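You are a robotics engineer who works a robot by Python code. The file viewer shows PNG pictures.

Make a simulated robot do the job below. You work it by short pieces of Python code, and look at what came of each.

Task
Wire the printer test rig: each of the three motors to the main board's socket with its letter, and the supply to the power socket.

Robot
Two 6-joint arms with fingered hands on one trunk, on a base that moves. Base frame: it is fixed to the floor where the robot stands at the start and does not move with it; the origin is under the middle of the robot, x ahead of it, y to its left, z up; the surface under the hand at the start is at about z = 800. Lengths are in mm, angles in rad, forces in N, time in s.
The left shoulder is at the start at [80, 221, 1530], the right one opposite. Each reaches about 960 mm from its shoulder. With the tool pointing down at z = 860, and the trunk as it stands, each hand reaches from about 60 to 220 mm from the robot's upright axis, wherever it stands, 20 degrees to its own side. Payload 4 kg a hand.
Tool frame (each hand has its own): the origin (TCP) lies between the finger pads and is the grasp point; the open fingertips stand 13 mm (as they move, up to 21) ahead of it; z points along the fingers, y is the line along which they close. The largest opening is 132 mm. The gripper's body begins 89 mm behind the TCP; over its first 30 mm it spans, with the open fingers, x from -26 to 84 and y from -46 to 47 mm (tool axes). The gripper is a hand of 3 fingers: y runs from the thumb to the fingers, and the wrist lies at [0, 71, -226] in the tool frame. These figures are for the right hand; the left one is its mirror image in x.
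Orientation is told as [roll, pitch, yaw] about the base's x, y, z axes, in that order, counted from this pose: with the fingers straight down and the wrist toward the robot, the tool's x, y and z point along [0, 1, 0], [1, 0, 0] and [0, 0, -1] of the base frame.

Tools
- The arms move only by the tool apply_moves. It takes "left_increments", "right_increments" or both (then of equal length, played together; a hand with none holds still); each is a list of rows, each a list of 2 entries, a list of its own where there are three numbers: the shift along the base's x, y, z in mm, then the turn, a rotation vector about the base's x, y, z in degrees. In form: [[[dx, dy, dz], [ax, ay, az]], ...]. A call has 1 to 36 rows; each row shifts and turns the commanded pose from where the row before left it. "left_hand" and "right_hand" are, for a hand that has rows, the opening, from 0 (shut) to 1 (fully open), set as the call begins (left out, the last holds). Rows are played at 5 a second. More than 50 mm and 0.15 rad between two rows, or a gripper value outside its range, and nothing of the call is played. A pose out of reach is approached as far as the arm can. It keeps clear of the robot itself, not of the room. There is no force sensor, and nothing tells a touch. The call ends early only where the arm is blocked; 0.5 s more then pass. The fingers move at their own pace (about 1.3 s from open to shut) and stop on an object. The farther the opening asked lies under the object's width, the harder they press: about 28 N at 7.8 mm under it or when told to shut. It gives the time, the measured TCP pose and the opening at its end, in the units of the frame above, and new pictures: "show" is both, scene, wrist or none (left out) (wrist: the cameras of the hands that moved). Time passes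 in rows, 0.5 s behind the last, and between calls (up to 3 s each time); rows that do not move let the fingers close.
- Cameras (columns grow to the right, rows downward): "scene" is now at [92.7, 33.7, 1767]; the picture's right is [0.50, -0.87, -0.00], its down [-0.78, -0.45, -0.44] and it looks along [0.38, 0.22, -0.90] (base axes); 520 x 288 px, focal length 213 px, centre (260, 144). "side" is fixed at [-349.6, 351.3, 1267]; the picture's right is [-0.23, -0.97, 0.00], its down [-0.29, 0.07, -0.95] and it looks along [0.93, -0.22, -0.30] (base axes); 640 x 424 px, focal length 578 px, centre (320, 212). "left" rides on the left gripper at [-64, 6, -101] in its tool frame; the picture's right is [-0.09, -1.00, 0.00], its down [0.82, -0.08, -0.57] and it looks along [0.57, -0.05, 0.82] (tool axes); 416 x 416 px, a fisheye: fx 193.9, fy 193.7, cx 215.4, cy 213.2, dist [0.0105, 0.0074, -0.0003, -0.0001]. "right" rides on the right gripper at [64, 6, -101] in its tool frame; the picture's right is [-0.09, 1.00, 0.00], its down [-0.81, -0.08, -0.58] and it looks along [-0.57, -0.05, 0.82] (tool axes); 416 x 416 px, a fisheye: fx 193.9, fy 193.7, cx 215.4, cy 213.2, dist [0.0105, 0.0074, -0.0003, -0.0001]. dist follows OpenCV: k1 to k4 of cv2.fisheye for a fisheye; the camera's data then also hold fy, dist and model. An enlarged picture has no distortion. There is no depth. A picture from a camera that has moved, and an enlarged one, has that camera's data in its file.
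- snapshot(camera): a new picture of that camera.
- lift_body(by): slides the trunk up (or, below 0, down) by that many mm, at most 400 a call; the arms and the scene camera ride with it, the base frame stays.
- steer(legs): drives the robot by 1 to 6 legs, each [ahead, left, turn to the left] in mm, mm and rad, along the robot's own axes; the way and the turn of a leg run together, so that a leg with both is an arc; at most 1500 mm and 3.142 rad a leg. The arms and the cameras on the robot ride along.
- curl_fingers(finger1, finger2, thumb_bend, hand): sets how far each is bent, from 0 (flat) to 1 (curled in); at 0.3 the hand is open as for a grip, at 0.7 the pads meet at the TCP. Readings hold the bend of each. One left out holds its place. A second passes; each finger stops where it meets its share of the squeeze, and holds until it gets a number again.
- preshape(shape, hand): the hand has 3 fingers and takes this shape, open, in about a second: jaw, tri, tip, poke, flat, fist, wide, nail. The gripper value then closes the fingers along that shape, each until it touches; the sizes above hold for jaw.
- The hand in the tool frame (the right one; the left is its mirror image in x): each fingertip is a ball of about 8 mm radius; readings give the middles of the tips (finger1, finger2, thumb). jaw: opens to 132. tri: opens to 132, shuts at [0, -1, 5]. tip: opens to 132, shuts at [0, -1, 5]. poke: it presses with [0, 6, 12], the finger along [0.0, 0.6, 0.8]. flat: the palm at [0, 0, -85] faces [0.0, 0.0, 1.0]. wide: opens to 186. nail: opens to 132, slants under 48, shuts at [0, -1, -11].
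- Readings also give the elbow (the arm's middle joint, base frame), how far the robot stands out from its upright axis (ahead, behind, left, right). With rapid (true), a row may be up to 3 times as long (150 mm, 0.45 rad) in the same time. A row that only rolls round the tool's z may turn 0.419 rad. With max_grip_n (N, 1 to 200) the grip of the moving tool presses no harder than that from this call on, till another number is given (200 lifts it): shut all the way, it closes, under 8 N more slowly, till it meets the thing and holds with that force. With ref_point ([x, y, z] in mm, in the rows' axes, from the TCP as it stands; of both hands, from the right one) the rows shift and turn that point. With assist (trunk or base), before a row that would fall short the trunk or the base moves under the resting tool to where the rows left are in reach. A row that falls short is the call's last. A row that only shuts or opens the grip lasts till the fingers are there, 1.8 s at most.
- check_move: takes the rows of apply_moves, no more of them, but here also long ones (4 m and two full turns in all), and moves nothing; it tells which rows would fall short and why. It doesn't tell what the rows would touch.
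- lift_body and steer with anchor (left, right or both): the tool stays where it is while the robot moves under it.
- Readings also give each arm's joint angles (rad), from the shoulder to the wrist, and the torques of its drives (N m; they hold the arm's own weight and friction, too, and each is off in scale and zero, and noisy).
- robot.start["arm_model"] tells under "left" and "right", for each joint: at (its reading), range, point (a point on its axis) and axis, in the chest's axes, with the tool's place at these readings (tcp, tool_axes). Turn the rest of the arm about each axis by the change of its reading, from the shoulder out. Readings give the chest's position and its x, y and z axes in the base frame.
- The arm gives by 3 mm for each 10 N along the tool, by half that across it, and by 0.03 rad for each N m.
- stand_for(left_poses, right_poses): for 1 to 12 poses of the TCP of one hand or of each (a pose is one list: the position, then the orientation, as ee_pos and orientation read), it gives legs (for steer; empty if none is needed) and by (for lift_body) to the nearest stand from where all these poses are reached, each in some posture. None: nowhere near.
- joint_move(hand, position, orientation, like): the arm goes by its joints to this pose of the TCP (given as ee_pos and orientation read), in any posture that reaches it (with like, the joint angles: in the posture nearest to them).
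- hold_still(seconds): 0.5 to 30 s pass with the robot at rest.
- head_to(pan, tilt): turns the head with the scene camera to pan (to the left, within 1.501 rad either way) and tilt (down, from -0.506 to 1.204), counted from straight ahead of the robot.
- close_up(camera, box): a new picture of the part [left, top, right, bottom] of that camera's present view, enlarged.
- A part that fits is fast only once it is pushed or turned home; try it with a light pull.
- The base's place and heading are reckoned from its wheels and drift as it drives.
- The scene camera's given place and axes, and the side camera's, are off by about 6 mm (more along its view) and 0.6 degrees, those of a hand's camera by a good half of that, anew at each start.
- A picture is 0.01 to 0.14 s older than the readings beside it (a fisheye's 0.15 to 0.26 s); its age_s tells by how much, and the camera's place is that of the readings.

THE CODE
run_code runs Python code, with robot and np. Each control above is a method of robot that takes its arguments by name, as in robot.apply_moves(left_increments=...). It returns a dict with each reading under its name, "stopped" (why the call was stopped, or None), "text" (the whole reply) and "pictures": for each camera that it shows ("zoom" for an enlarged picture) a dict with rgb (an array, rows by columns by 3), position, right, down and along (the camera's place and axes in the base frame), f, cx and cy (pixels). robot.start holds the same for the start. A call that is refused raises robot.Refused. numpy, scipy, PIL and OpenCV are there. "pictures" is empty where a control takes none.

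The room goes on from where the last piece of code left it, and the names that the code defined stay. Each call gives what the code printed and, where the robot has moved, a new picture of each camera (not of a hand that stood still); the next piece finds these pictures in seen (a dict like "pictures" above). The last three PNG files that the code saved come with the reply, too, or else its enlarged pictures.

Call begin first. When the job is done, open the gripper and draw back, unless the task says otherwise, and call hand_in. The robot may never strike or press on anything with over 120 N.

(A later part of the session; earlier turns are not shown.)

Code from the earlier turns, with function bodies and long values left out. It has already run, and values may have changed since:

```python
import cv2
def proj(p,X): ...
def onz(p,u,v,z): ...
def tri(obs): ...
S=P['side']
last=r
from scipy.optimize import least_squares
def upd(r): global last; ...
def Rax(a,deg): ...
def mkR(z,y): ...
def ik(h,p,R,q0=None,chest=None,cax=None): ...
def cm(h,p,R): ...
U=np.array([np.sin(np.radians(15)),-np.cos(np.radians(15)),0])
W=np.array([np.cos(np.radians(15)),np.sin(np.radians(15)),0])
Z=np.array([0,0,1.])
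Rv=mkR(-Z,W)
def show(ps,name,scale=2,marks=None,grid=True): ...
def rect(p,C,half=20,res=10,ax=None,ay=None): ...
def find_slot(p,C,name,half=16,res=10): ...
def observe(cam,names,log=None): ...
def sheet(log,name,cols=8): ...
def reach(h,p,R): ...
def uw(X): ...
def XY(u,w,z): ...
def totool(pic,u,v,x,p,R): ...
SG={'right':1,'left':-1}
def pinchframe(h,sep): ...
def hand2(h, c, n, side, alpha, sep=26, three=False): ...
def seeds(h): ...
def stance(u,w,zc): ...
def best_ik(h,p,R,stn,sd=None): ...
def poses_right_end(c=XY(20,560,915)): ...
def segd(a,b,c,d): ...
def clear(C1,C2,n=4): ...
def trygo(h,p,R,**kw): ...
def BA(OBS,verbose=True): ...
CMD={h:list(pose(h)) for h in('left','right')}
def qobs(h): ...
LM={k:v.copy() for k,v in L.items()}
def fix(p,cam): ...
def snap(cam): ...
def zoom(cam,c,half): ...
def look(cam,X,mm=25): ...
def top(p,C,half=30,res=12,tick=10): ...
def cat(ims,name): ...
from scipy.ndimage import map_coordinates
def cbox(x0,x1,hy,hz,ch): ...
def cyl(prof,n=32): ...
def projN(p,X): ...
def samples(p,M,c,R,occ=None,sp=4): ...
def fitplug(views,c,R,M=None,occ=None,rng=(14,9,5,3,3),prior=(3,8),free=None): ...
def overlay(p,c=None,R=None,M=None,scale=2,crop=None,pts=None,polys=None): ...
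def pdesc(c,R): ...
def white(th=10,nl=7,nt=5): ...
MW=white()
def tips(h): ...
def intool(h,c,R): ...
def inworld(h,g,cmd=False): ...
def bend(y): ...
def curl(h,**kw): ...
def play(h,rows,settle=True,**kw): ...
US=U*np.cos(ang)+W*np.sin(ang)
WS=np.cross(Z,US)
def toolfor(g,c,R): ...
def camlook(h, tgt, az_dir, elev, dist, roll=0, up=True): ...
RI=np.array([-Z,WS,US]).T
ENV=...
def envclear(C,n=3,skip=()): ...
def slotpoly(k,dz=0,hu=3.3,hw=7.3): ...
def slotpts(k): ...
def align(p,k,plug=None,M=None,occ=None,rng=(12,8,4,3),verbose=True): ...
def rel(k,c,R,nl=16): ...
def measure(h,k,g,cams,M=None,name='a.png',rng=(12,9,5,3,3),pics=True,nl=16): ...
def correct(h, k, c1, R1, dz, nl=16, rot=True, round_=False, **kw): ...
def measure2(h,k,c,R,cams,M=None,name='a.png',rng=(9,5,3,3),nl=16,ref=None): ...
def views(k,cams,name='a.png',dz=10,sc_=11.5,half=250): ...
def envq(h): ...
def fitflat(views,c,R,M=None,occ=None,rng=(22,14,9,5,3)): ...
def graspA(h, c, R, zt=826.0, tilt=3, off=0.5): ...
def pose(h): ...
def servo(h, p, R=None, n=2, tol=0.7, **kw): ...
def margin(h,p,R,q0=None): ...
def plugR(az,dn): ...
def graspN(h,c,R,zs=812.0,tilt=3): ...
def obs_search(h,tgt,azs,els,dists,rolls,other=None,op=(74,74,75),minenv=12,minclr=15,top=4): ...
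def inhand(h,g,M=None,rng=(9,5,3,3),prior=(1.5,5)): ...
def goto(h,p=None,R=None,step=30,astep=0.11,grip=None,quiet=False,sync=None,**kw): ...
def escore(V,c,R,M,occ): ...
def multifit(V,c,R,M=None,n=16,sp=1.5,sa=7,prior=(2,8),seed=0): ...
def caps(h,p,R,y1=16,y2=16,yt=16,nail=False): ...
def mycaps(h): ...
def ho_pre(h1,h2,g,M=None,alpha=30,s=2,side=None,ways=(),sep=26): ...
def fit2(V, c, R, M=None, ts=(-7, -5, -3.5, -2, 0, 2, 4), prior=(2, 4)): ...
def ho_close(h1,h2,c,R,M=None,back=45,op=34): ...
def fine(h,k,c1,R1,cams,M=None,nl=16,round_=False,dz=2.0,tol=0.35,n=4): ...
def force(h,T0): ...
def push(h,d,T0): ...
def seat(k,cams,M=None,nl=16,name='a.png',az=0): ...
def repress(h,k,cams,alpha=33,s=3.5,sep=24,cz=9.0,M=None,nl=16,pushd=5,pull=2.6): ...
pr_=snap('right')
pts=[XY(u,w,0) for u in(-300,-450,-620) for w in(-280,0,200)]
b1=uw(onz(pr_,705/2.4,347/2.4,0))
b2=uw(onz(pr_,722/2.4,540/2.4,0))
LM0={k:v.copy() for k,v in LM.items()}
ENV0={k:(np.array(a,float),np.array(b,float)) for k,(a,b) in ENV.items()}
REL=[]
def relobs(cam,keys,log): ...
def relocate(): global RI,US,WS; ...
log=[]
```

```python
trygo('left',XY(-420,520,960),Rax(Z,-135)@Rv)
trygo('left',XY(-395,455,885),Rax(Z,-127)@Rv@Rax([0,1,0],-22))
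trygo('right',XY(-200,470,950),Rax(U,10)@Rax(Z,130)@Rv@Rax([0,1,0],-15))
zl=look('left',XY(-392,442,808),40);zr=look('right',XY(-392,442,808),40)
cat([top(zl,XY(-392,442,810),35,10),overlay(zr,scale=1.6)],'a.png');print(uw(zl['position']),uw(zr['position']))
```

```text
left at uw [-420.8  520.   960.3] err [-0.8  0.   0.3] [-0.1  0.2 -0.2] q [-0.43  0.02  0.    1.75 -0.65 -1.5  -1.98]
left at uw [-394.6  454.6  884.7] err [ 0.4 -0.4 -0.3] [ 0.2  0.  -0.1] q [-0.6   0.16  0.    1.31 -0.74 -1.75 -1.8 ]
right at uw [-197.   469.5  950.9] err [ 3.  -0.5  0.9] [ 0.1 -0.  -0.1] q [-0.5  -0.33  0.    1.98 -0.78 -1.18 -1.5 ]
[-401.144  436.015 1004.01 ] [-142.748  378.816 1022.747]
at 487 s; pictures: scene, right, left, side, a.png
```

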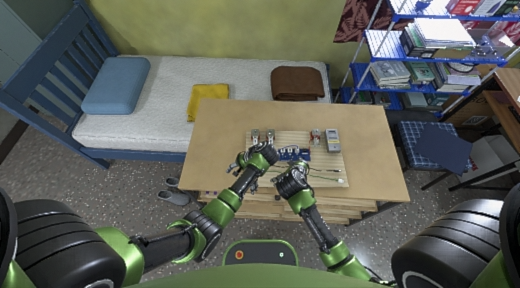

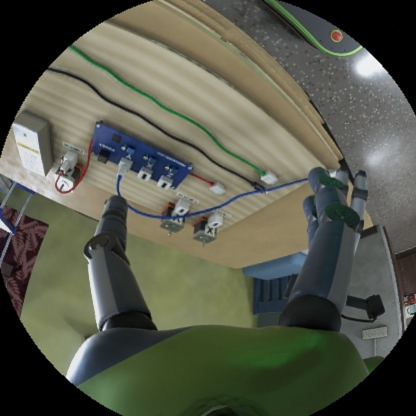

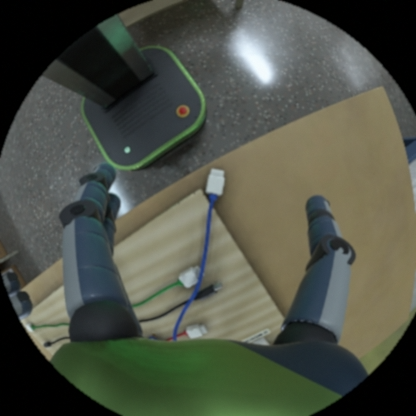

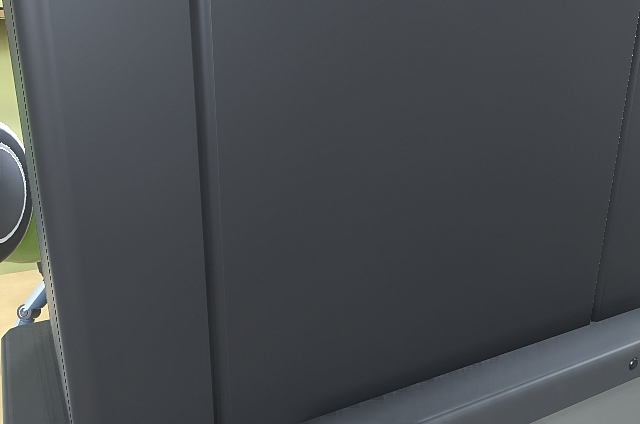

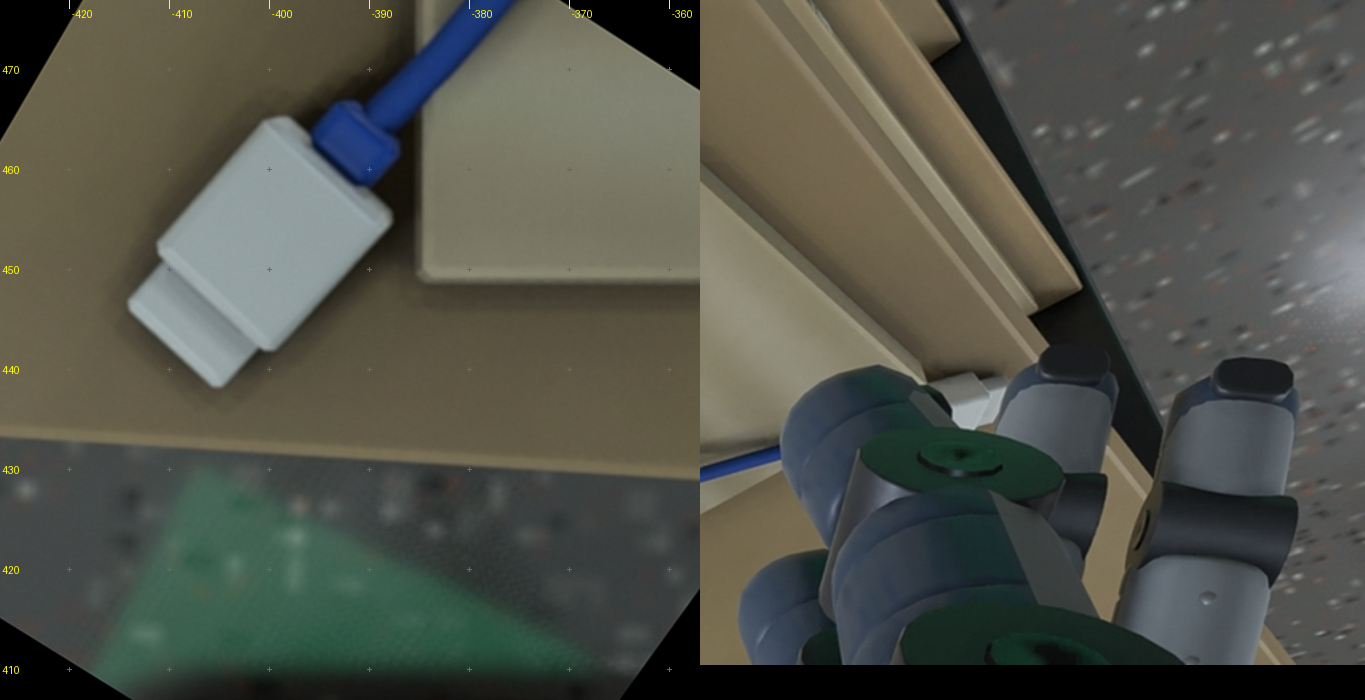

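```python
ENV0['base']=(ENV0['base'][0]+[-3,0,0],ENV0['base'][1]);ENV['base']=(np.array([-385,449,790.]),ENV['base'][1])
Rs=Rax(Z,-150)@Rv;print(uw(Rs[:,1]))
curl('left',finger1=bend(25),thumb_bend=bend(32),finger2=0.0);upd(robot.hold_still(seconds=0.5))
f1=np.array([-12,25,5.])
def atf1(u,w,z): return XY(u,w,z)-Rs@f1
print(envclear(caps('left',atf1(-393,432,810.5),Rs,25,104,32),3,skip=('table',)))
trygo('left',atf1(-393,432,850),Rs)
servo('left',atf1(-393,432,818),Rs,step=8)
goto('left',CMD['left'][0]+[0,0,-7],step=3)
print([uw(t).round(1) for t in tips('left')])
z1=look('left',XY(-398,448,808),35)
goto('left',CMD['left'][0]+XY(-10,14,0),step=4)
z2=look('left',XY(-405,462,808),35)
goto('left',CMD['left'][0]+XY(-20,38,0),step=6)
z3=look('left',XY(-425,500,808),35)
cat([overlay(z,scale=1.2) for z in(z1,z2,z3)],'a.png')
```

```text
[ 0.5   -0.866  0.   ]
left tips [[-11.8, 32.3, 8.2], [12.5, 101.7, -12.0], [0.1, -33.8, 4.0]] [0.55, 0.0, 0.55]
[(10.8, 'f12', 'base'), (18.1, 't2', 'base'), (20.6, 'f11', 'base')]
left at uw [-395.5  459.3  856.7] err [-0.4 -0.4  1.7] [-0.1 -0.1  0.2] q [-0.55 -0.12  0.    1.59 -0.66 -1.18 -1.9 ]
left servo at [-395.1  459.   822.8] err [ 0.  -0.7 -0.2] q [-0.55 -0.1   0.    1.47 -0.69 -1.1  -1.83]
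left at uw [-395.2  460.2  816.6] err [-0.   0.1 -0.7] [-0.1 -0.1  0.2] q [-0.56 -0.09  0.    1.44 -0.69 -1.09 -1.81]
[array([-392.9,  431.5,  811.4]), array([-333.7,  378.1,  828.7]), array([-412.1,  489.5,  812.6])]
left at uw [-403.8  473.4  816.4] err [ 1.3 -0.7 -0.8] [-0.  -0.1  0.2] q [-0.5  -0.07  0.    1.43 -0.68 -1.06 -1.86]
left at uw [-423.6  512.1  817. ] err [ 1.5 -0.  -0.2] [-0.1 -0.2  0.1] q [-0.41 -0.    0.    1.35 -0.66 -1.   -1.94]
at 502 s; pictures: scene, left, side, a.png
```

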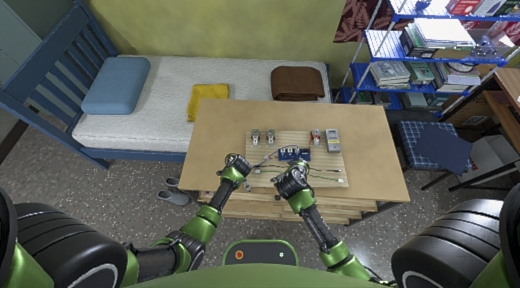

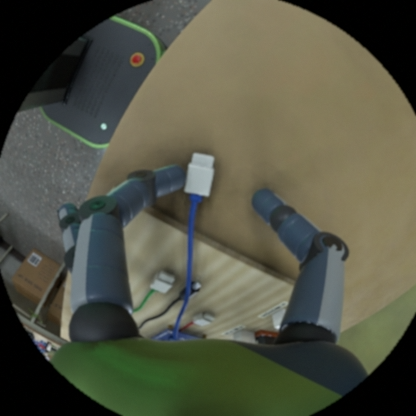

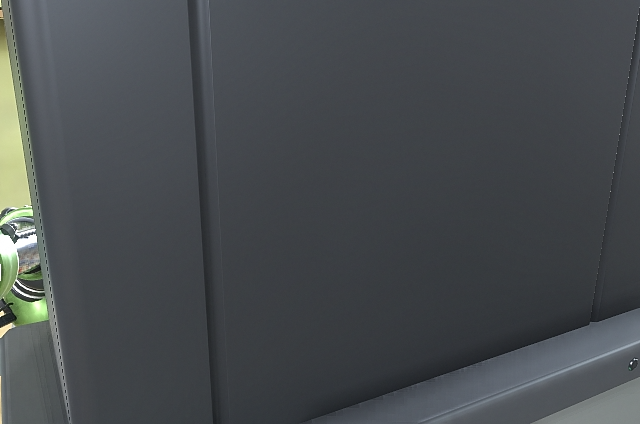

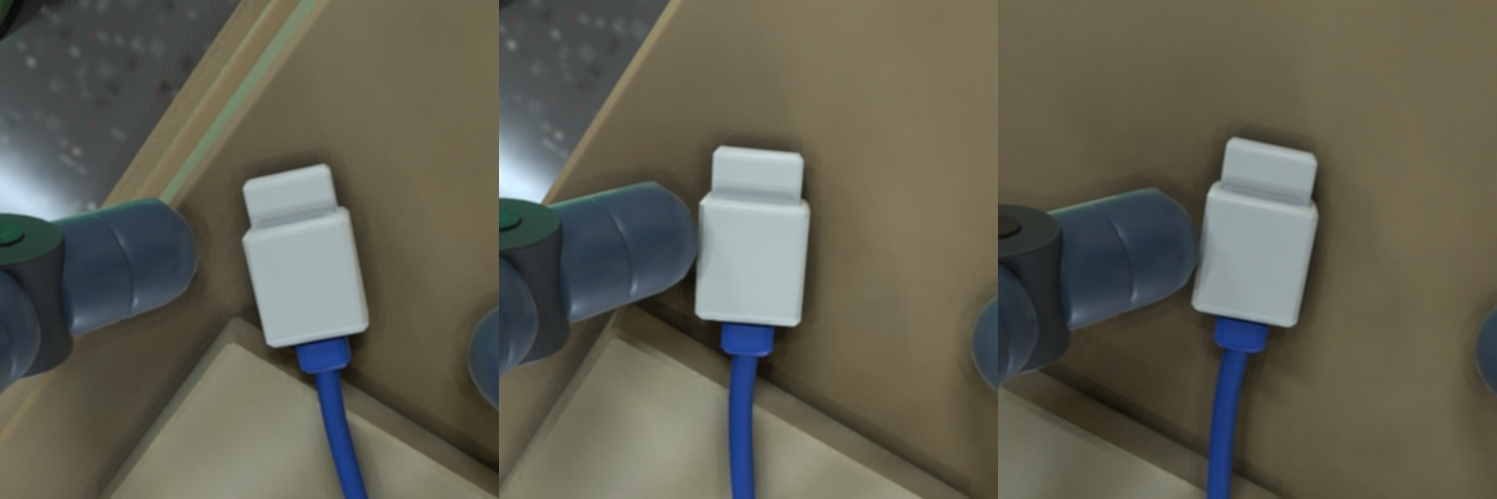

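```python
goto('left',CMD['left'][0]+XY(3,-6,0),step=4)
v1=look('left',XY(-428,498,808),28)
goto('left',CMD['left'][0]+XY(0,0,50),step=12)
trygo('left',XY(-425,500,875),Rax(Z,-160)@Rv@Rax([0,1,0],-30))
v2=look('left',XY(-428,498,808),28)
def blobc(p,col):
    im=p['rgb'].astype(float);r,g,b=im[...,0],im[...,1],im[...,2]
    if col=='white': m=(b>0.93*r)&(b<1.25*r)&(im.min(2)>120)
    n,lab,stt,cen=cv2.connectedComponentsWithStats(cv2.morphologyEx(m.astype(np.uint8),cv2.MORPH_OPEN,np.ones((5,5))))
    i=1+np.argmax(stt[1:,4]/(1+np.linalg.norm(cen[1:]-208,axis=1)/60));return cen[i]
X0,res=tri([(v1,*blobc(v1,'white')),(v2,*blobc(v2,'white'))]);print(uw(X0),res)
Rg0=plugR(200,20)
c,R,qf=multifit([v1,v2],X0-2.5*Rg0[:,0],Rg0);print(pdesc(c,R),qf)
cat([overlay(v1,c,R,scale=1.2),overlay(v2,c,R,scale=1.2)],'a.png')
upd(robot.preshape(shape='nail',hand='left'))
play('left',[[[0,0,0],[0,0,0]]]*2,left_hand=28/132);print(last['left_fingertips'])
```

```text
left at uw [-421.7  505.5  815.8] err [ 0.5 -0.5 -1.4] [-0.1 -0.2  0.1] q [-0.42 -0.02  0.    1.36 -0.67 -1.   -1.93]
left at uw [-421.7  504.5  866.1] err [ 0.5 -1.6 -1.1] [-0.  -0.1  0.2] q [-0.42 -0.05  0.    1.55 -0.61 -1.13 -2.03]
left at uw [-423.7  501.6  875.1] err [1.3 1.6 0.1] [-0.2  0.1 -0.1] q [-0.59  0.16  0.    1.25 -0.86 -1.39 -2.24]
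[-428.865  497.995  803.788] [0.148 0.148]
c [-426.1  499.   804.5] n [-0.894 -0.391 -0.217] a [ 0.39  -0.919  0.049] b [-0.219 -0.041  0.975] (260, 0.61, 0.8, 0.92)
[[-11.8, 21.9, -11.3], [11.9, 22.6, -10.6], [-0.5, -23.3, -12.6]]
at 511 s; pictures: scene, left, side, a.png
```

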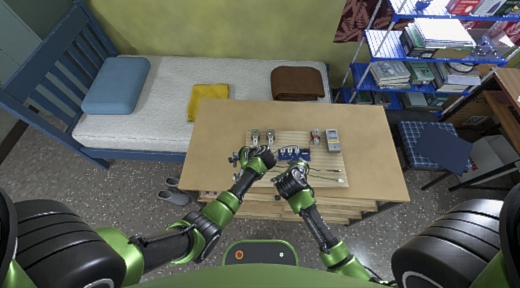

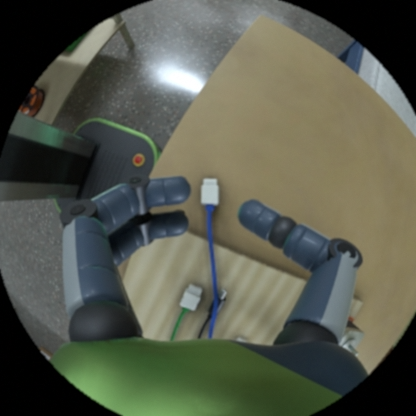

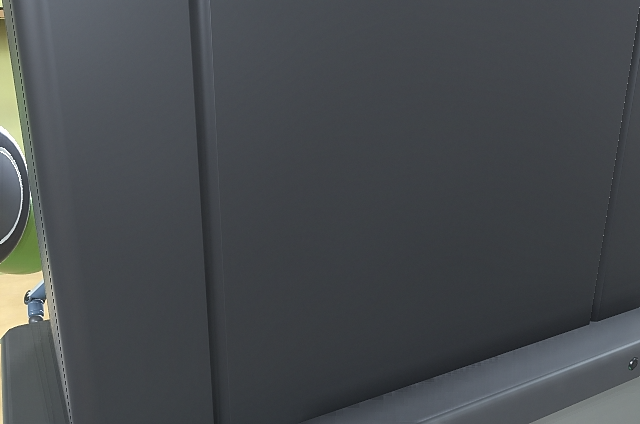

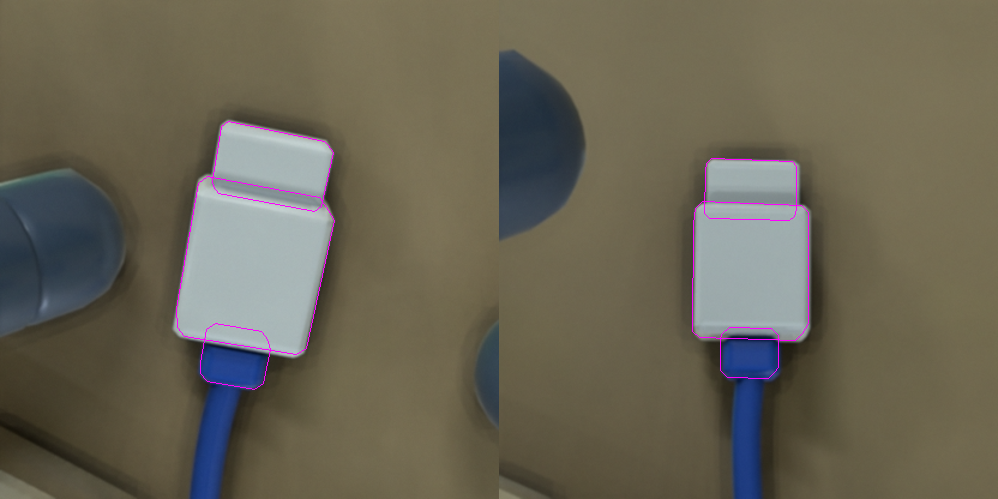

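```python
def pickN(h,c,R,zs,M=None,lift=28,pitch_z=None,skip=('table',)):
    M=M or MW
    pg,Rg=graspN(h,c,R,zs)
    t=last[h+'_fingertips'];print('env',envclear(caps(h,pg,Rg,t[0][1],t[1][1],-t[2][1],nail=True),3,skip=skip))
    if not trygo(h,pg+[0,0,30],Rg,quiet=True): return None
    servo(h,pg+[0,0,5],Rg,step=8)
    z=look(h,c,26);c1,R1,qf=fitflat([z],c,R,M,occ=mycaps(h),rng=(14,9,5,3));print(pdesc(c1,R1),qf)
    d=(c1-c)*[1,1,0];T0=envq(h);z0=pose(h)[0][2];zc0=CMD[h][0][2]
    goto(h,CMD[h][0]+d+[0,0,-4],step=3,quiet=True,sync=False)
    for i in range(5):
        lag=(pose(h)[0][2]-z0)-(CMD[h][0][2]-zc0);F=force(h,T0);print('  z',pose(h)[0][2].round(1),'lag',round(lag,1),'F',F)
        if F>3.0 or lag>1.6: break
        goto(h,CMD[h][0]+[0,0,-1.2],quiet=True,sync=False)
    print('tips',[(R1.T@(t-c1)).round(1) for t in tips(h)])
    play(h,[[[0,0,0],[0,0,0]]]*3,**{h+'_hand':0.0},max_grip_n=5)
    g=intool(h,c1,R1);g=(np.array([0,-0.5,g[0][2]]),g[1])
    goto(h,CMD[h][0]+[0,0,lift],step=7,quiet=True,sync=False)
    cc,RR=inworld(h,g);z2=look(h,cc,22);cc,RR,qf=multifit([z2],cc,RR,M,n=10,sp=1,sa=5);g=intool(h,cc,RR)
    print('held',pdesc(cc,RR),qf,g[0].round(1),last[h+'_fingertips'])
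    cat([overlay(z,c1,R1,M,scale=1.2),overlay(z2,cc,RR,M,scale=1.2)],'a.png')
    return g
G1=pickN('left',c+[0,0,1.5],R,800.5)
```

```text
env [(3.4, 'f21', 'base'), (4.7, 'f22', 'base'), (22.0, 'f20', 'base')]
left servo at [-425.8  497.5  805.4] err [-0.1 -0.6  1.5] q [-0.38 -0.03  0.    1.35 -0.56 -0.92 -2.1 ]
c [-426.5  499.1  806. ] n [-0.893 -0.394 -0.217] a [ 0.393 -0.918  0.049] b [-0.219 -0.042  0.975] (158, 0.92, 0.64)
  z 800.5 lag -0.9 F -0.6
  z 799.7 lag -0.5 F 1.5
  z 800.2 lag 1.2 F 3.8
tips [array([10.2, 22.6,  7.9]), array([-12.8,  23.1,   2.1]), array([ -0.7, -22.7,   6.7])]
held c [-427.4  496.2  835.3] n [-0.94  -0.294 -0.171] a [ 0.3   -0.954 -0.007] b [-0.161 -0.058  0.985] (129, 0.05, 0.95, 0.83) [-2.  -0.  -8.1] [[-12.2, 13.2, -11.1], [11.7, 11.9, -11.0], [0.1, -15.2, -11.7]]
at 524 s; pictures: scene, left, side, a.png
```

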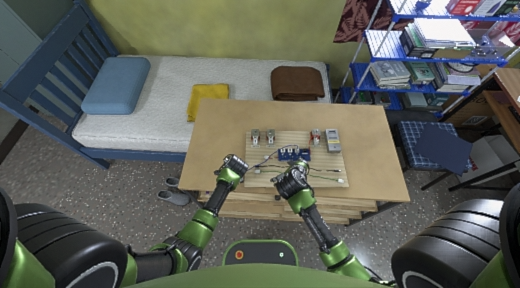

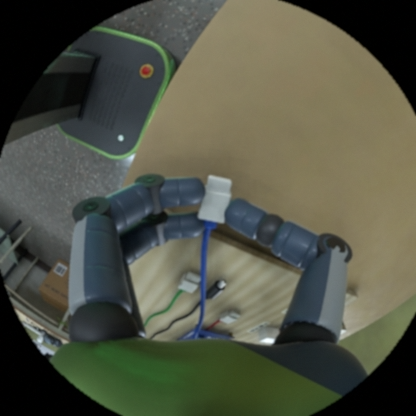

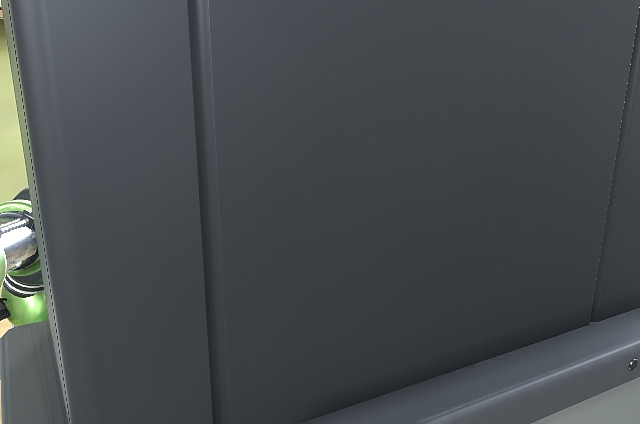

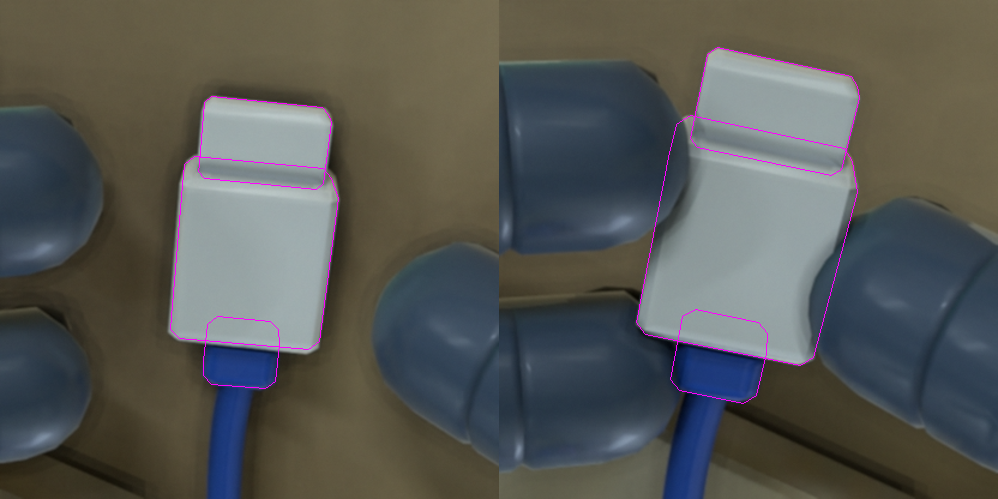

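```python
def ho_pre(h1,h2,g,M=None,alpha=35,s=2.5,side=None,ways=(),sep=25,dist=35):
    c,R=inworld(h1,g);zr=look(h1,c,22);c,R,qf=multifit([zr],c,R,M,n=8,sp=1,sa=5);print(pdesc(c,R),qf,intool(h1,c,R)[0].round(1))
    sd=-R[:,1]*np.sign(R[:,1]@W) if side is None else side
    p2,R2=hand2(h2,c-s*R[:,0],R[:,0],sd,alpha,sep)
    y2=max((38,43,48,60,74),key=lambda y:min(x[0] for x in clear(mycaps(h1),caps(h2,p2,R2,11.5,y,12),60) if x[2][:2]=='f2'))
    print('y2',y2,'clear',clear(mycaps(h1),caps(h2,p2,R2,11.5,y2,12),3),clear(mycaps(h1),caps(h2,p2,R2,20,y2,21),2),envclear(caps(h2,p2,R2,20,y2,21),2))
    curl(h2,finger1=bend(19),thumb_bend=bend(19),finger2=bend(y2))
    for wp in list(ways)+[p2-80*R2[:,2]+[0,0,10]]:
        if not trygo(h2,wp,R2): return None
    if not trygo(h2,p2-dist*R2[:,2],R2,step=15): return None
    zl=look(h2,c,24);zr=look(h1,c,22)
    c1,R1,qf=fit2([zl,zr],c,R,M);print(pdesc(c1,R1),qf,intool(h1,c1,R1)[0].round(1))
    cat([overlay(zl,c1,R1,M,scale=1.3),overlay(zr,c1,R1,M,scale=1.3)],'a.png')
    return c1,R1
def ho_in(h1,h2,c,R,M=None,alpha=35,s=2.5,side=None,sep=25):
    sd=-R[:,1]*np.sign(R[:,1]@W) if side is None else side
    p2,R2=hand2(h2,c-s*R[:,0],R[:,0],sd,alpha,sep)
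    goto(h2,p2-15*R2[:,2],R2,step=10,quiet=True)
    servo(h2,p2,R2,step=4)
    print(clear(mycaps(h1),mycaps(h2),2),'tips in plug frame',[(R.T@(t-c)).round(1) for t in tips(h2)])
    zl=look(h2,c,28);zr=look(h1,c,28)
    cat([overlay(zl,c,R,M,scale=1.3,pts=tips(h2)),overlay(zr,c,R,M,scale=1.3,pts=tips(h2))],'b.png')
for az in(185,195,205):
    ch=XY(-375,550,885);Rh=plugR(az,45);p1,Rt1=toolfor(G1,ch,Rh);p2,R2=hand2('right',ch-2*Rh[:,0],Rh[:,0],Rh[:,1],35)
    print(az,margin('left',p1,Rt1),margin('left',p1-50*Rt1[:,2],Rt1)[0],margin('right',p2,R2))
Rh=plugR(200,45);p1,Rt1=toolfor(G1,ch,Rh)
goto('left',XY(-415,510,855),step=12)
if trygo('left',p1,Rt1,step=10,astep=0.07):
    out=ho_pre('left','right',G1,ways=[XY(-220,450,980)])
```

```text
185 (0.14, array([-0.11 ,  0.003,  0.   ,  1.428,  0.451, -0.726, -2.863])) 0.12 (0.8, array([-0.456,  0.032,  0.   ,  1.416,  0.085, -1.208, -0.47 ]))
195 (0.46, array([-0.153, -0.044,  0.   ,  1.479,  0.232, -0.657, -2.541])) 0.39 (0.78, array([-0.4  ,  0.071,  0.   ,  1.372,  0.141, -1.227, -0.712]))
205 (0.84, array([-0.208, -0.08 ,  0.   ,  1.516, -0.04 , -0.637, -2.164])) 0.72 (0.76, array([-0.356,  0.122,  0.   ,  1.308,  0.186, -1.251, -0.941]))
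left at uw [-415.1  512.1  855. ] err [-0.1  2.1  0. ] [-0.1  0.  -0.1] q [-0.39 -0.02  0.    1.5  -0.52 -1.06 -2.17]
left at uw [-368.7  551.   879.3] err [ 0.3 -0.9 -0.2] [ 0.1 -0.   0.1] q [-0.19 -0.08  0.    1.52  0.08 -0.64 -2.34]
c [-373.3  549.3  884.5] n [-0.684 -0.247 -0.686] a [ 0.389 -0.919 -0.057] b [-0.617 -0.306  0.725] (128, 0.5, 0.84, 0.75) [-1.1  0.3 -7.1]
y2 43 clear [(2.1, 't2', 'f12'), (3.2, 'f22', 'f12'), (3.7, 'f12', 'f12')] [(5.8, 't2', 'f12'), (9.2, 'f22', 'f12')] [(43.7, 't0', 'base'), (45.2, 't1', 'base')]
right tips [[12.1, 58.9, 9.7], [-12.7, 66.5, 6.8], [0.0, -54.9, 10.3]] [0.39, 0.34, 0.32]
right at uw [-220.7  450.9  981. ] err [-0.7  0.9  1. ] [-0.  -0.2  0.2] q [ 0.04 -0.3   0.    1.98  0.28 -1.54 -1.25]
right at uw [-304.   528.4  941.4] err [-0.4  0.3 -0.3] [-0.  -0.1 -0.1] q [-0.2  -0.07  0.    1.66  0.24 -1.39 -1.02]
right at uw [-339.2  543.   907.7] err [-0.5  0.3 -0.2] [-0.1 -0.2 -0.3] q [-0.29  0.    0.    1.48  0.23 -1.26 -0.96]
Traceback (most recent call last):
  File "code89", line 30, in <module>
    out=ho_pre('left','right',G1,ways=[XY(-220,450,980)])
  File "code89", line 13, in ho_pre
    c1,R1,qf=fit2([zl,zr],c,R,M);print(pdesc(c1,R1),qf,intool(h1,c1,R1)[0].round(1))
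             ~~~~^^^^^^^^^^^^^^^
  File "code69", line 8, in fit2
    s=[escore([v],c1,R1,M,occ) for v in V];out.append((sum(s),c1,R1,qf+tuple(np.round(s,2))))
       ~~~~~~^^^^^^^^^^^^^^^^^
  File "code67", line 12, in escore
    sc=np.concatenate(sc);return sc.sum()/(len(sc)+15)
ValueError: need at least one array to concatenate
at 538 s; pictures: scene, right, left, side, 1388_zoom.png, 1405_zoom.png, 1407_zoom.png
```

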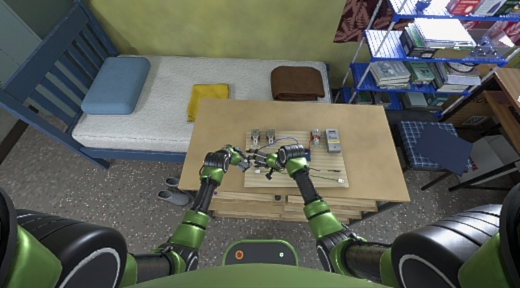

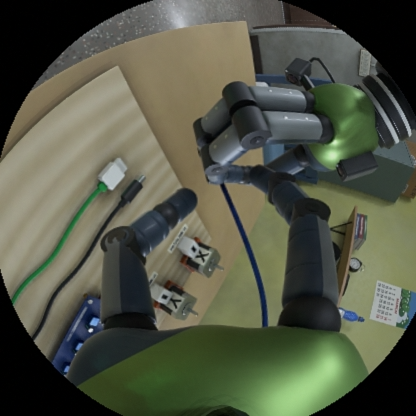

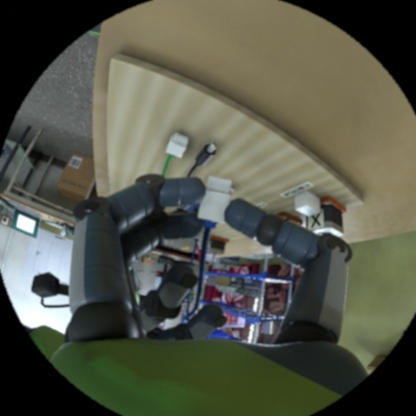

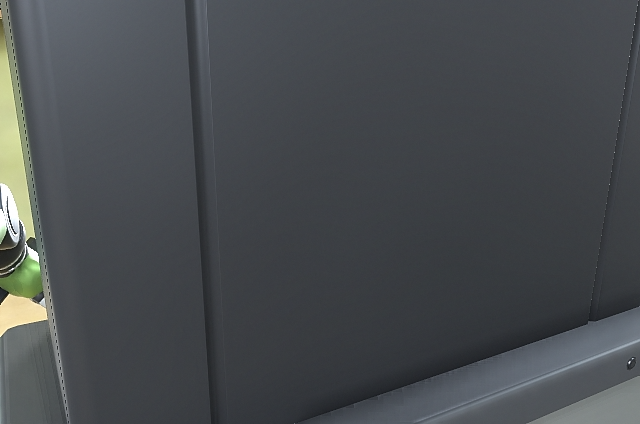

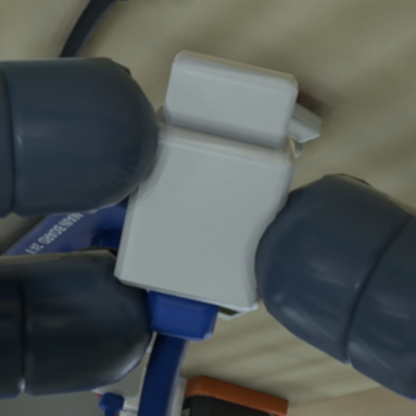

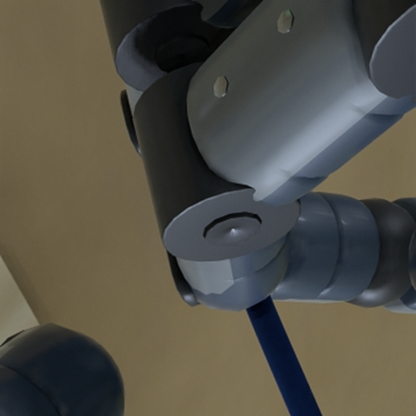

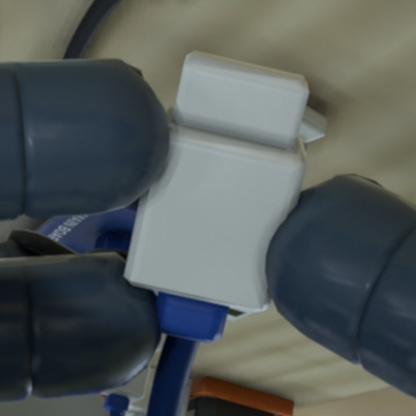

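```python
def escore(V,c,R,M,occ):
    sc=[np.zeros(0)]
    for p in V:
        im=cv2.GaussianBlur(p['rgb'].astype(np.float32),(0,0),1.0)
        X,N=samples(p,M,c,R,occ)
        if len(X)<3: continue
        q=projN(p,c+X@R.T);pts=q[:,None]+np.array([-1.2,1.2])[None,:,None]*N[:,None]
        v=np.stack([map_coordinates(im[...,ch],[pts[...,1],pts[...,0]],order=1,mode='nearest') for ch in range(3)],-1)
        dv=v[:,1]-v[:,0];g=np.linalg.norm(dv,axis=1)+2*np.linalg.norm(dv-dv.mean(1,keepdims=True),axis=1)
        sc.append(np.tanh(g/30))
    sc=np.concatenate(sc);return float(sc.sum()/(len(sc)+15))
c,R=inworld('left',G1);zr=look('left',c,22);c,R,qf=multifit([zr],c,R,n=10,sp=1,sa=5);print(pdesc(c,R),qf,intool('left',c,R)[0].round(1),last['right_fingertips'])
zl=look('right',c,24)
cat([overlay(zl,c,R,scale=1.6,pts=[c-s*R[:,0] for s in(15,18,21,24,27)]+list(tips('left'))),overlay(zr,c,R,scale=1.6)],'a.png')
```

```text
c [-374.7  549.5  884.8] n [-0.651 -0.224 -0.726] a [ 0.35  -0.936 -0.025] b [-0.674 -0.27   0.688] (126, 0.43, 0.89, 0.75) [-2.  -0.1 -8. ] [[12.9, 31.5, 10.9], [-12.3, 51.8, 7.3], [0.2, -21.2, 3.7]]
at 538 s; pictures: a.png
```

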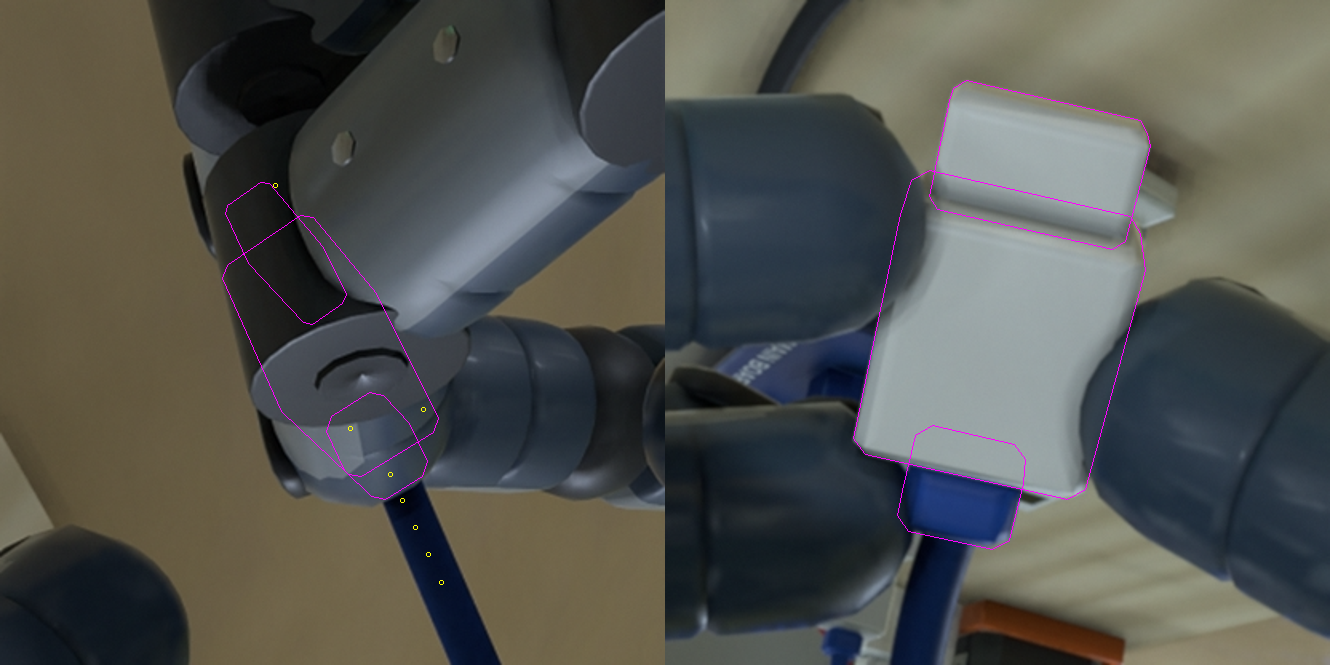

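```python
play('right',[[[0,0,0],[0,0,0]]],max_grip_n=200)
curl('right',finger1=bend(19),thumb_bend=bend(19),finger2=bend(43));upd(robot.hold_still(seconds=1));print(last['right_fingertips'],last['left_fingertips'],last['right_shape'])
ho_in('left','right',c,R)
```

```text
right tips [[12.0, 19.7, 5.6], [-11.2, 44.2, 6.0], [0.2, -21.2, 3.7]] [0.63, 0.48, 0.63]
[[12.0, 19.7, 5.6], [-11.2, 44.2, 6.0], [0.2, -21.2, 3.7]] [[-12.7, 13.2, -11.2], [11.8, 12.8, -11.0], [0.0, -14.7, -12.3]] fingers
right servo at [-367.5  553.8  890. ] err [ 0.1 -0.3 -0. ] q [-0.38  0.07  0.    1.38  0.15 -1.23 -0.82]
[(5.8, 't2', 'f12'), (8.4, 'f20', 'f10')] tips in plug frame [array([-4.1, -3.9, 20.6]), array([-22.2, -30.5,  31. ]), array([ -0.4,   4.7, -20.9])]
at 546 s; pictures: scene, right, side, b.png
```

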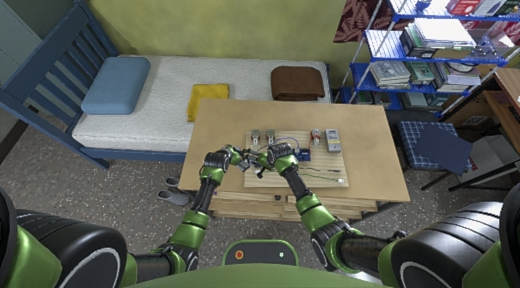

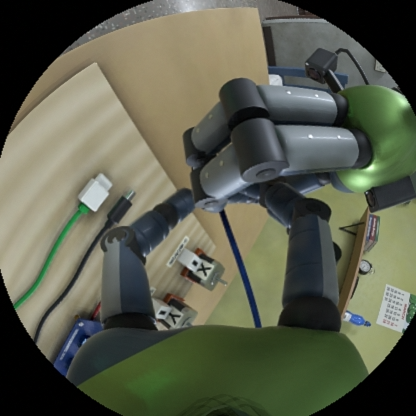

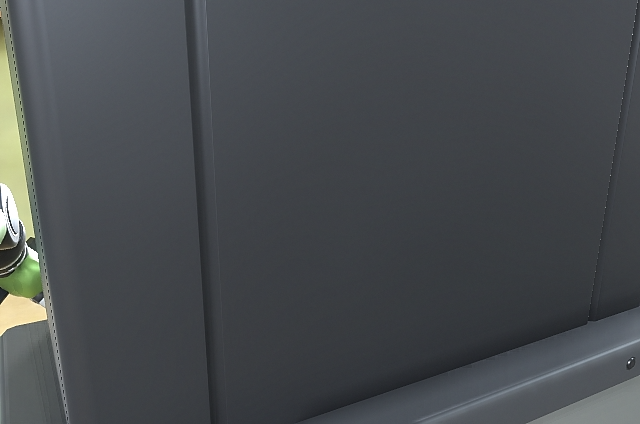

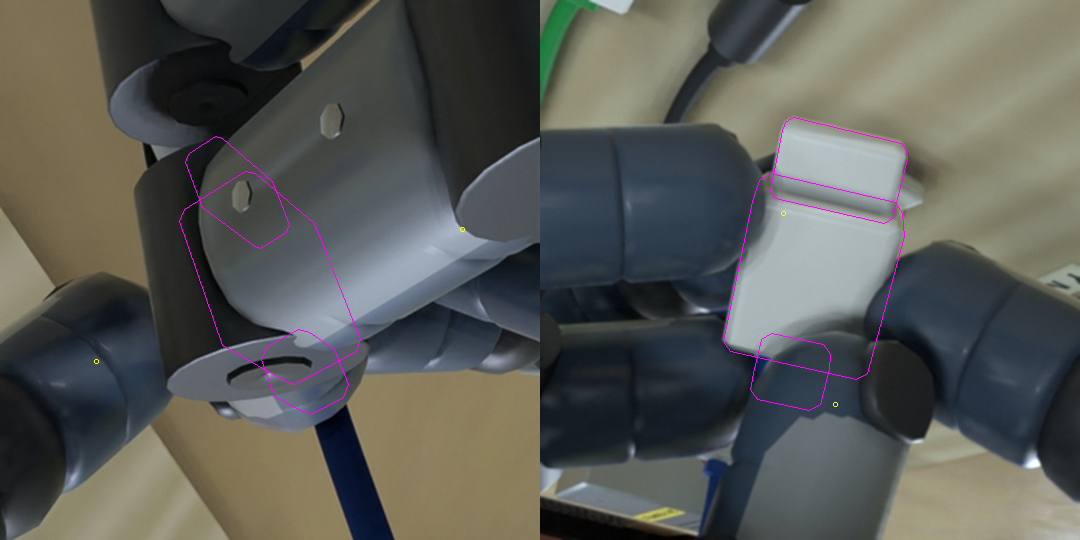

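```python
def ho_close(h1,h2,c,R,M=None,back=45,op=34,tb=0.70,minsep=18.5):
    curl(h2,finger1=0.655,thumb_bend=0.655)
    curl(h2,finger1=0.76,thumb_bend=tb)
    upd(robot.hold_still(seconds=0.7))
    t=np.array(last[h2+'_fingertips']);sep=np.linalg.norm(t[0]-t[2]);print('sep',sep.round(1),[(R.T@(x-c)).round(1) for x in tips(h2)])
    if sep<minsep: print('pinch empty?');return None
    play(h1,[[[0,0,0],[0,0,0]]]*2,**{h1+'_hand':op/132},max_grip_n=200)
    pr,Rr=CMD[h1]
    trygo(h1,pr-back*Rr[:,2]+8*SG[h1]*Rr[:,0],Rr,step=10)
    zl=look(h2,c,24);zr=look(h1,c,24)
    c1,R1,qf=multifit([zl,zr],c,R,M,n=14,sp=1.5,sa=5);print(pdesc(c1,R1),qf)
    print('tips in plug frame',[(R1.T@(x-c1)).round(1) for x in tips(h2)],last[h2+'_fingertips'])
    cat([overlay(zl,c1,R1,M,scale=1.3),overlay(zr,c1,R1,M,scale=1.3)],'a.png')
    return intool(h2,c1,R1)
G2=ho_close('left','right',c,R);print(G2)
```

```text
right tips [[12.2, 15.7, 4.8], [-11.2, 44.2, 6.0], [-0.8, -17.3, 4.2]] [0.65, 0.48, 0.65]
right tips [[11.5, 8.8, 2.8], [-11.2, 44.2, 6.0], [-0.1, -8.5, 3.7]] [0.71, 0.48, 0.7]
sep 20.8 [array([-3.3,  1.6,  9.8]), array([-21.7, -30.5,  30. ]), array([ -3.6,  -0.5, -11. ])]
left at uw [-400.6  542.7  910.6] err [-0.5  0.7 -0.8] [ 0.1 -0.1 -0. ] q [-0.1  -0.13  0.    1.67  0.16 -0.74 -2.46]
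c [-375.7  549.6  883.7] n [-0.636 -0.185 -0.749] a [ 0.389 -0.915 -0.105] b [-0.666 -0.358  0.654] (143, 0.5, 0.76, 0.66)
tips in plug frame [array([-5.4,  1.2, 10. ]), array([-23.5, -33. ,  26.6]), array([ -4.9,   1. , -10.9])] [[11.5, 8.8, 2.8], [-11.2, 44.2, 6.0], [-0.1, -8.5, 3.7]]
(array([ 7.553, -0.466,  8.13 ]), array([[ 0.461,  0.689,  0.558],
       [-0.293, -0.475,  0.829],
       [ 0.837, -0.547, -0.017]]))
at 552 s; pictures: scene, right, left, side, a.png
```

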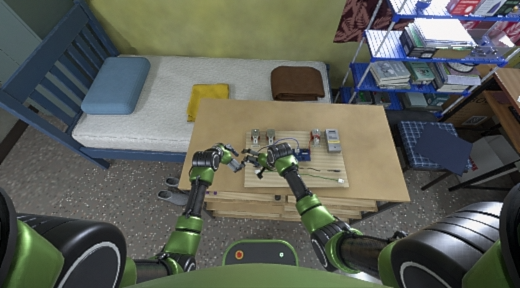

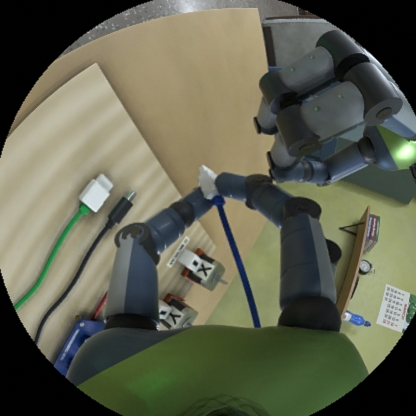

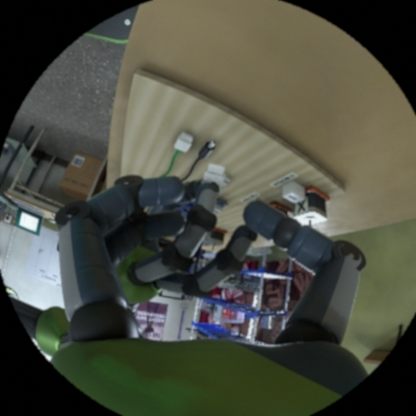

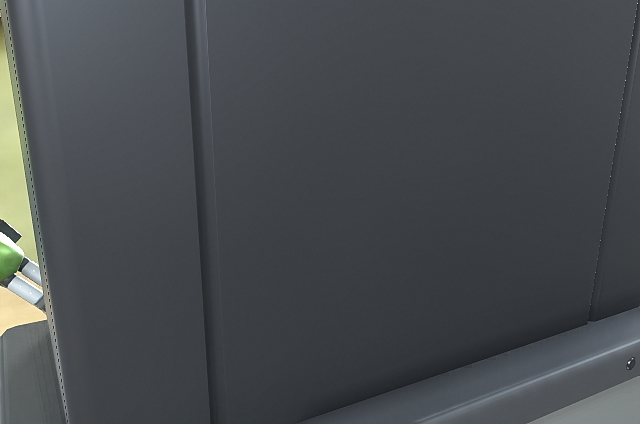

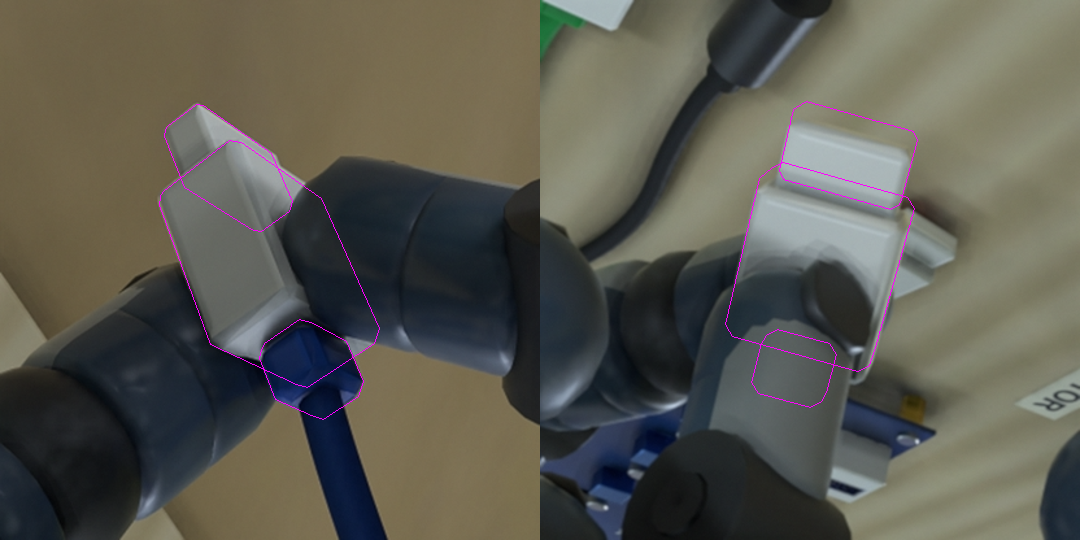

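```python
print(G2)
print(pose('left'),pose('right'))
```

```text
(array([ 7.553, -0.466,  8.13 ]), array([[ 0.461,  0.689,  0.558],
       [-0.293, -0.475,  0.829],
       [ 0.837, -0.547, -0.017]]))
(array([420.555, 527.378, 910.61 ]), array([[ 0.553, -0.784,  0.283],
       [-0.606, -0.611, -0.509],
       [ 0.572,  0.111, -0.813]])) (array([439.88 , 497.811, 889.195]), array([[-0.988,  0.043,  0.15 ],
       [ 0.147,  0.582,  0.8  ],
       [-0.053,  0.812, -0.581]]))
at 552 s; pictures: none, as the robot has not moved
```

```python
print(last['text'])
from PIL import Image
ims=[snap(c)['rgb'] for c in ('scene','left','right')]
Image.fromarray(ims[0]).resize((1040,576)).save('a.png')
Image.fromarray(np.hstack(ims[1:])).save('b.png')
```

```text
time_s: 552.4
left_ee_pos: [419.7, 526.4, 910.5]
left_orientation: [0.61, -0.113, -2.477]
left_opening: 33.9
left_shape: nail
left_bend: [0.64, 0.65, 0.48]
left_fingertips: [[-12.3, 24.8, -11.4], [11.6, 24.1, -10.6], [0.5, -25.7, -12.1]]
left_joint angles: [-0.101, -0.133, 0.0, 1.667, 0.164, -0.744, -2.456]
left_joint torques: [-0.16, 7.29, 0.59, 6.99, 0.45, 0.7, 0.28]
left_elbow: [-34.7, 541.7, 1151.8]
right_ee_pos: [440.6, 495.8, 889.2]
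right_orientation: [-0.091, -0.952, 1.495]
right_opening: 6.2
right_shape: fingers
right_bend: [0.71, 0.48, 0.7]
right_fingertips: [[11.5, 8.8, 2.8], [-11.2, 44.2, 6.0], [-0.1, -8.5, 3.7]]
right_joint angles: [-0.38, 0.066, 0.0, 1.382, 0.148, -1.232, -0.82]
right_joint torques: [1.11, 9.54, 0.66, 8.45, 0.05, 0.54, 0.39]
right_elbow: [140.8, 154.5, 1159.9]
trunk travel left (down, up): [-782.0, 58.0]
robot x, y, heading: [-42.6, 311.6, 0.26]
stands out: [575.0, 290.0, 300.0, 314.0]
chest position: [-41.7, 312.8, 1529.6]
chest axes: [[0.9658, 0.2593, -0.0017], [-0.2593, 0.9658, -0.0003], [0.0016, 0.0007, 1.0]]
head pan, tilt: [0.0, 1.052]
at 552 s; pictures: a.png, b.png
```

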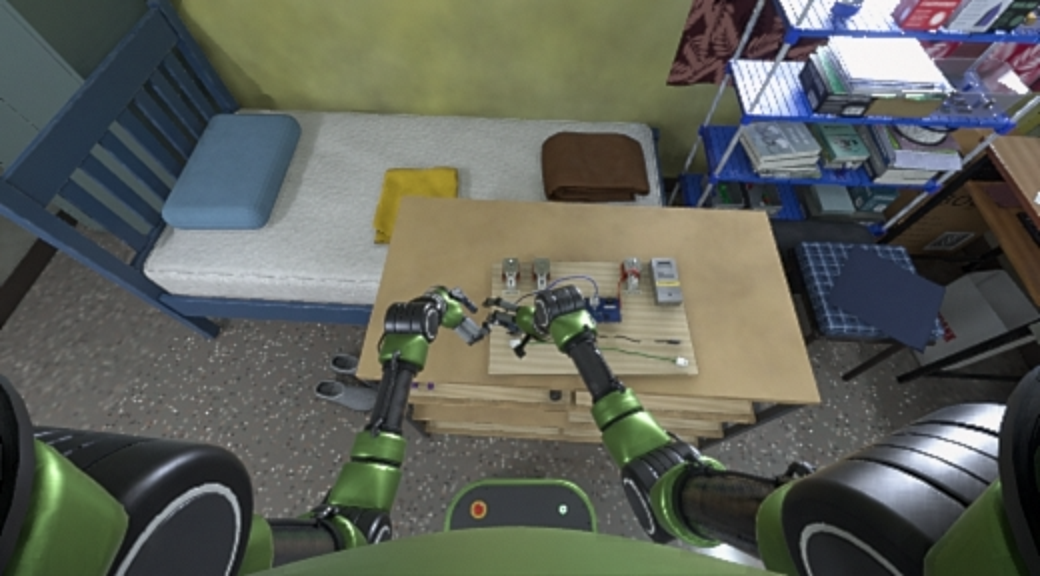

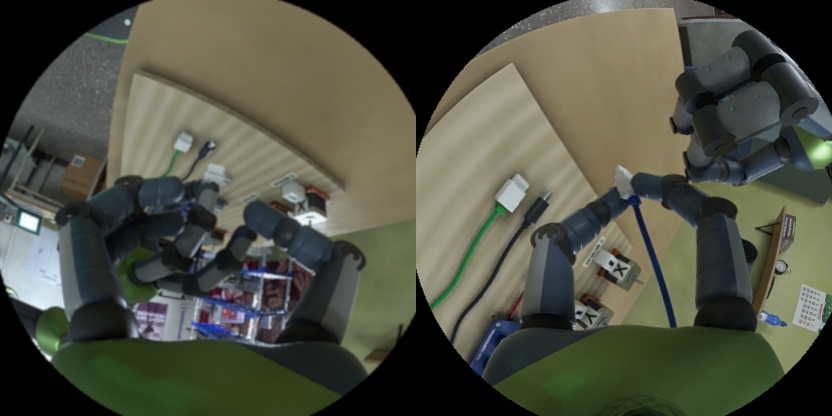

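```python
RL=np.array([-Z,-WS,-US]).T
c,R=inworld('right',G2);print(pdesc(c,R),uw(R[:,1]),uw(R[:,2]))
p,Rt=toolfor(G2,LM['mY']+(16+22)*Z,RL);print(uw(p),[uw(Rt[:,i]).round(2) for i in range(3)],margin('right',p,Rt))
p0,Rt0=toolfor(G2,LM['mY']+9*Z,RL)
print(envclear(caps('right',p0,Rt0,11.5,44,12),4))
oc=caps('right',p,Rt,11.5,44,12)+caps('right',p0,Rt0,11.5,44,12)
O=obs_search('left',LM['mY']+10*Z,[180,190,200,210,220],[22,28,35],[200,230],[-30,0,30],oc,top=8)
```

```text
c [-375.7  549.6  883.7] n [-0.636 -0.185 -0.749] a [ 0.389 -0.915 -0.105] b [-0.666 -0.358  0.654] [ 0.389 -0.915 -0.105] [-0.666 -0.358  0.654]
[-252.546  686.94   881.172] [array([-0.56, -0.69, -0.46]), array([-0.83,  0.48,  0.29]), array([ 0.02,  0.55, -0.84])] (0.53, array([-0.435,  0.495,  0.   ,  0.804, -0.576, -1.474, -0.255]))
[(4.8, 't2', 'mYso'), (5.1, 'f12', 'mYso'), (5.6, 'f22', 'mY'), (8.1, 'f12', 'mY')]
((210, 22, 230, 30), 1.18, 19.8, 20.0) [-348.  636.  880.]
at 552 s; pictures: none, as the robot has not moved
```

```python
pl,Rl=CMD['left']
print(uw(pl),[uw(Rl[:,i]).round(2) for i in range(3)])
trygo('left',pl-60*Rl[:,2]-20*U,Rl,step=25)
ph,Rh=toolfor(G2,LM['mY']+(16+45)*Z-15*W,RL)
trygo('right',ph,Rh,step=15,astep=0.08)
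from PIL import Image
s=snap('scene');z=zoom('scene',proj(s,XY(-200,640,860)),70)
show([z],'a.png',scale=1.6,grid=False)
show([snap('left'),snap('right')],'b.png',scale=1.5,grid=False)
```

```text
[-400.355  542.421  910.934] [array([0.73, 0.38, 0.57]), array([ 0.39, -0.91,  0.11]), array([ 0.57,  0.14, -0.81])]
left at uw [-457.   533.6  960.8] err [-2.7 -0.4  1.1] [ 0.1 -0.1  0.1] q [ 0.07 -0.17  0.    1.84  0.29 -0.92 -2.64]
right at uw [-252.2  669.2  904.4] err [ 0.4 -2.8  0.2] [ 0.   0.2 -0.1] q [-0.45  0.4   0.    1.04 -0.57 -1.6  -0.32]
at 557 s; pictures: scene, right, left, side, a.png, b.png
```

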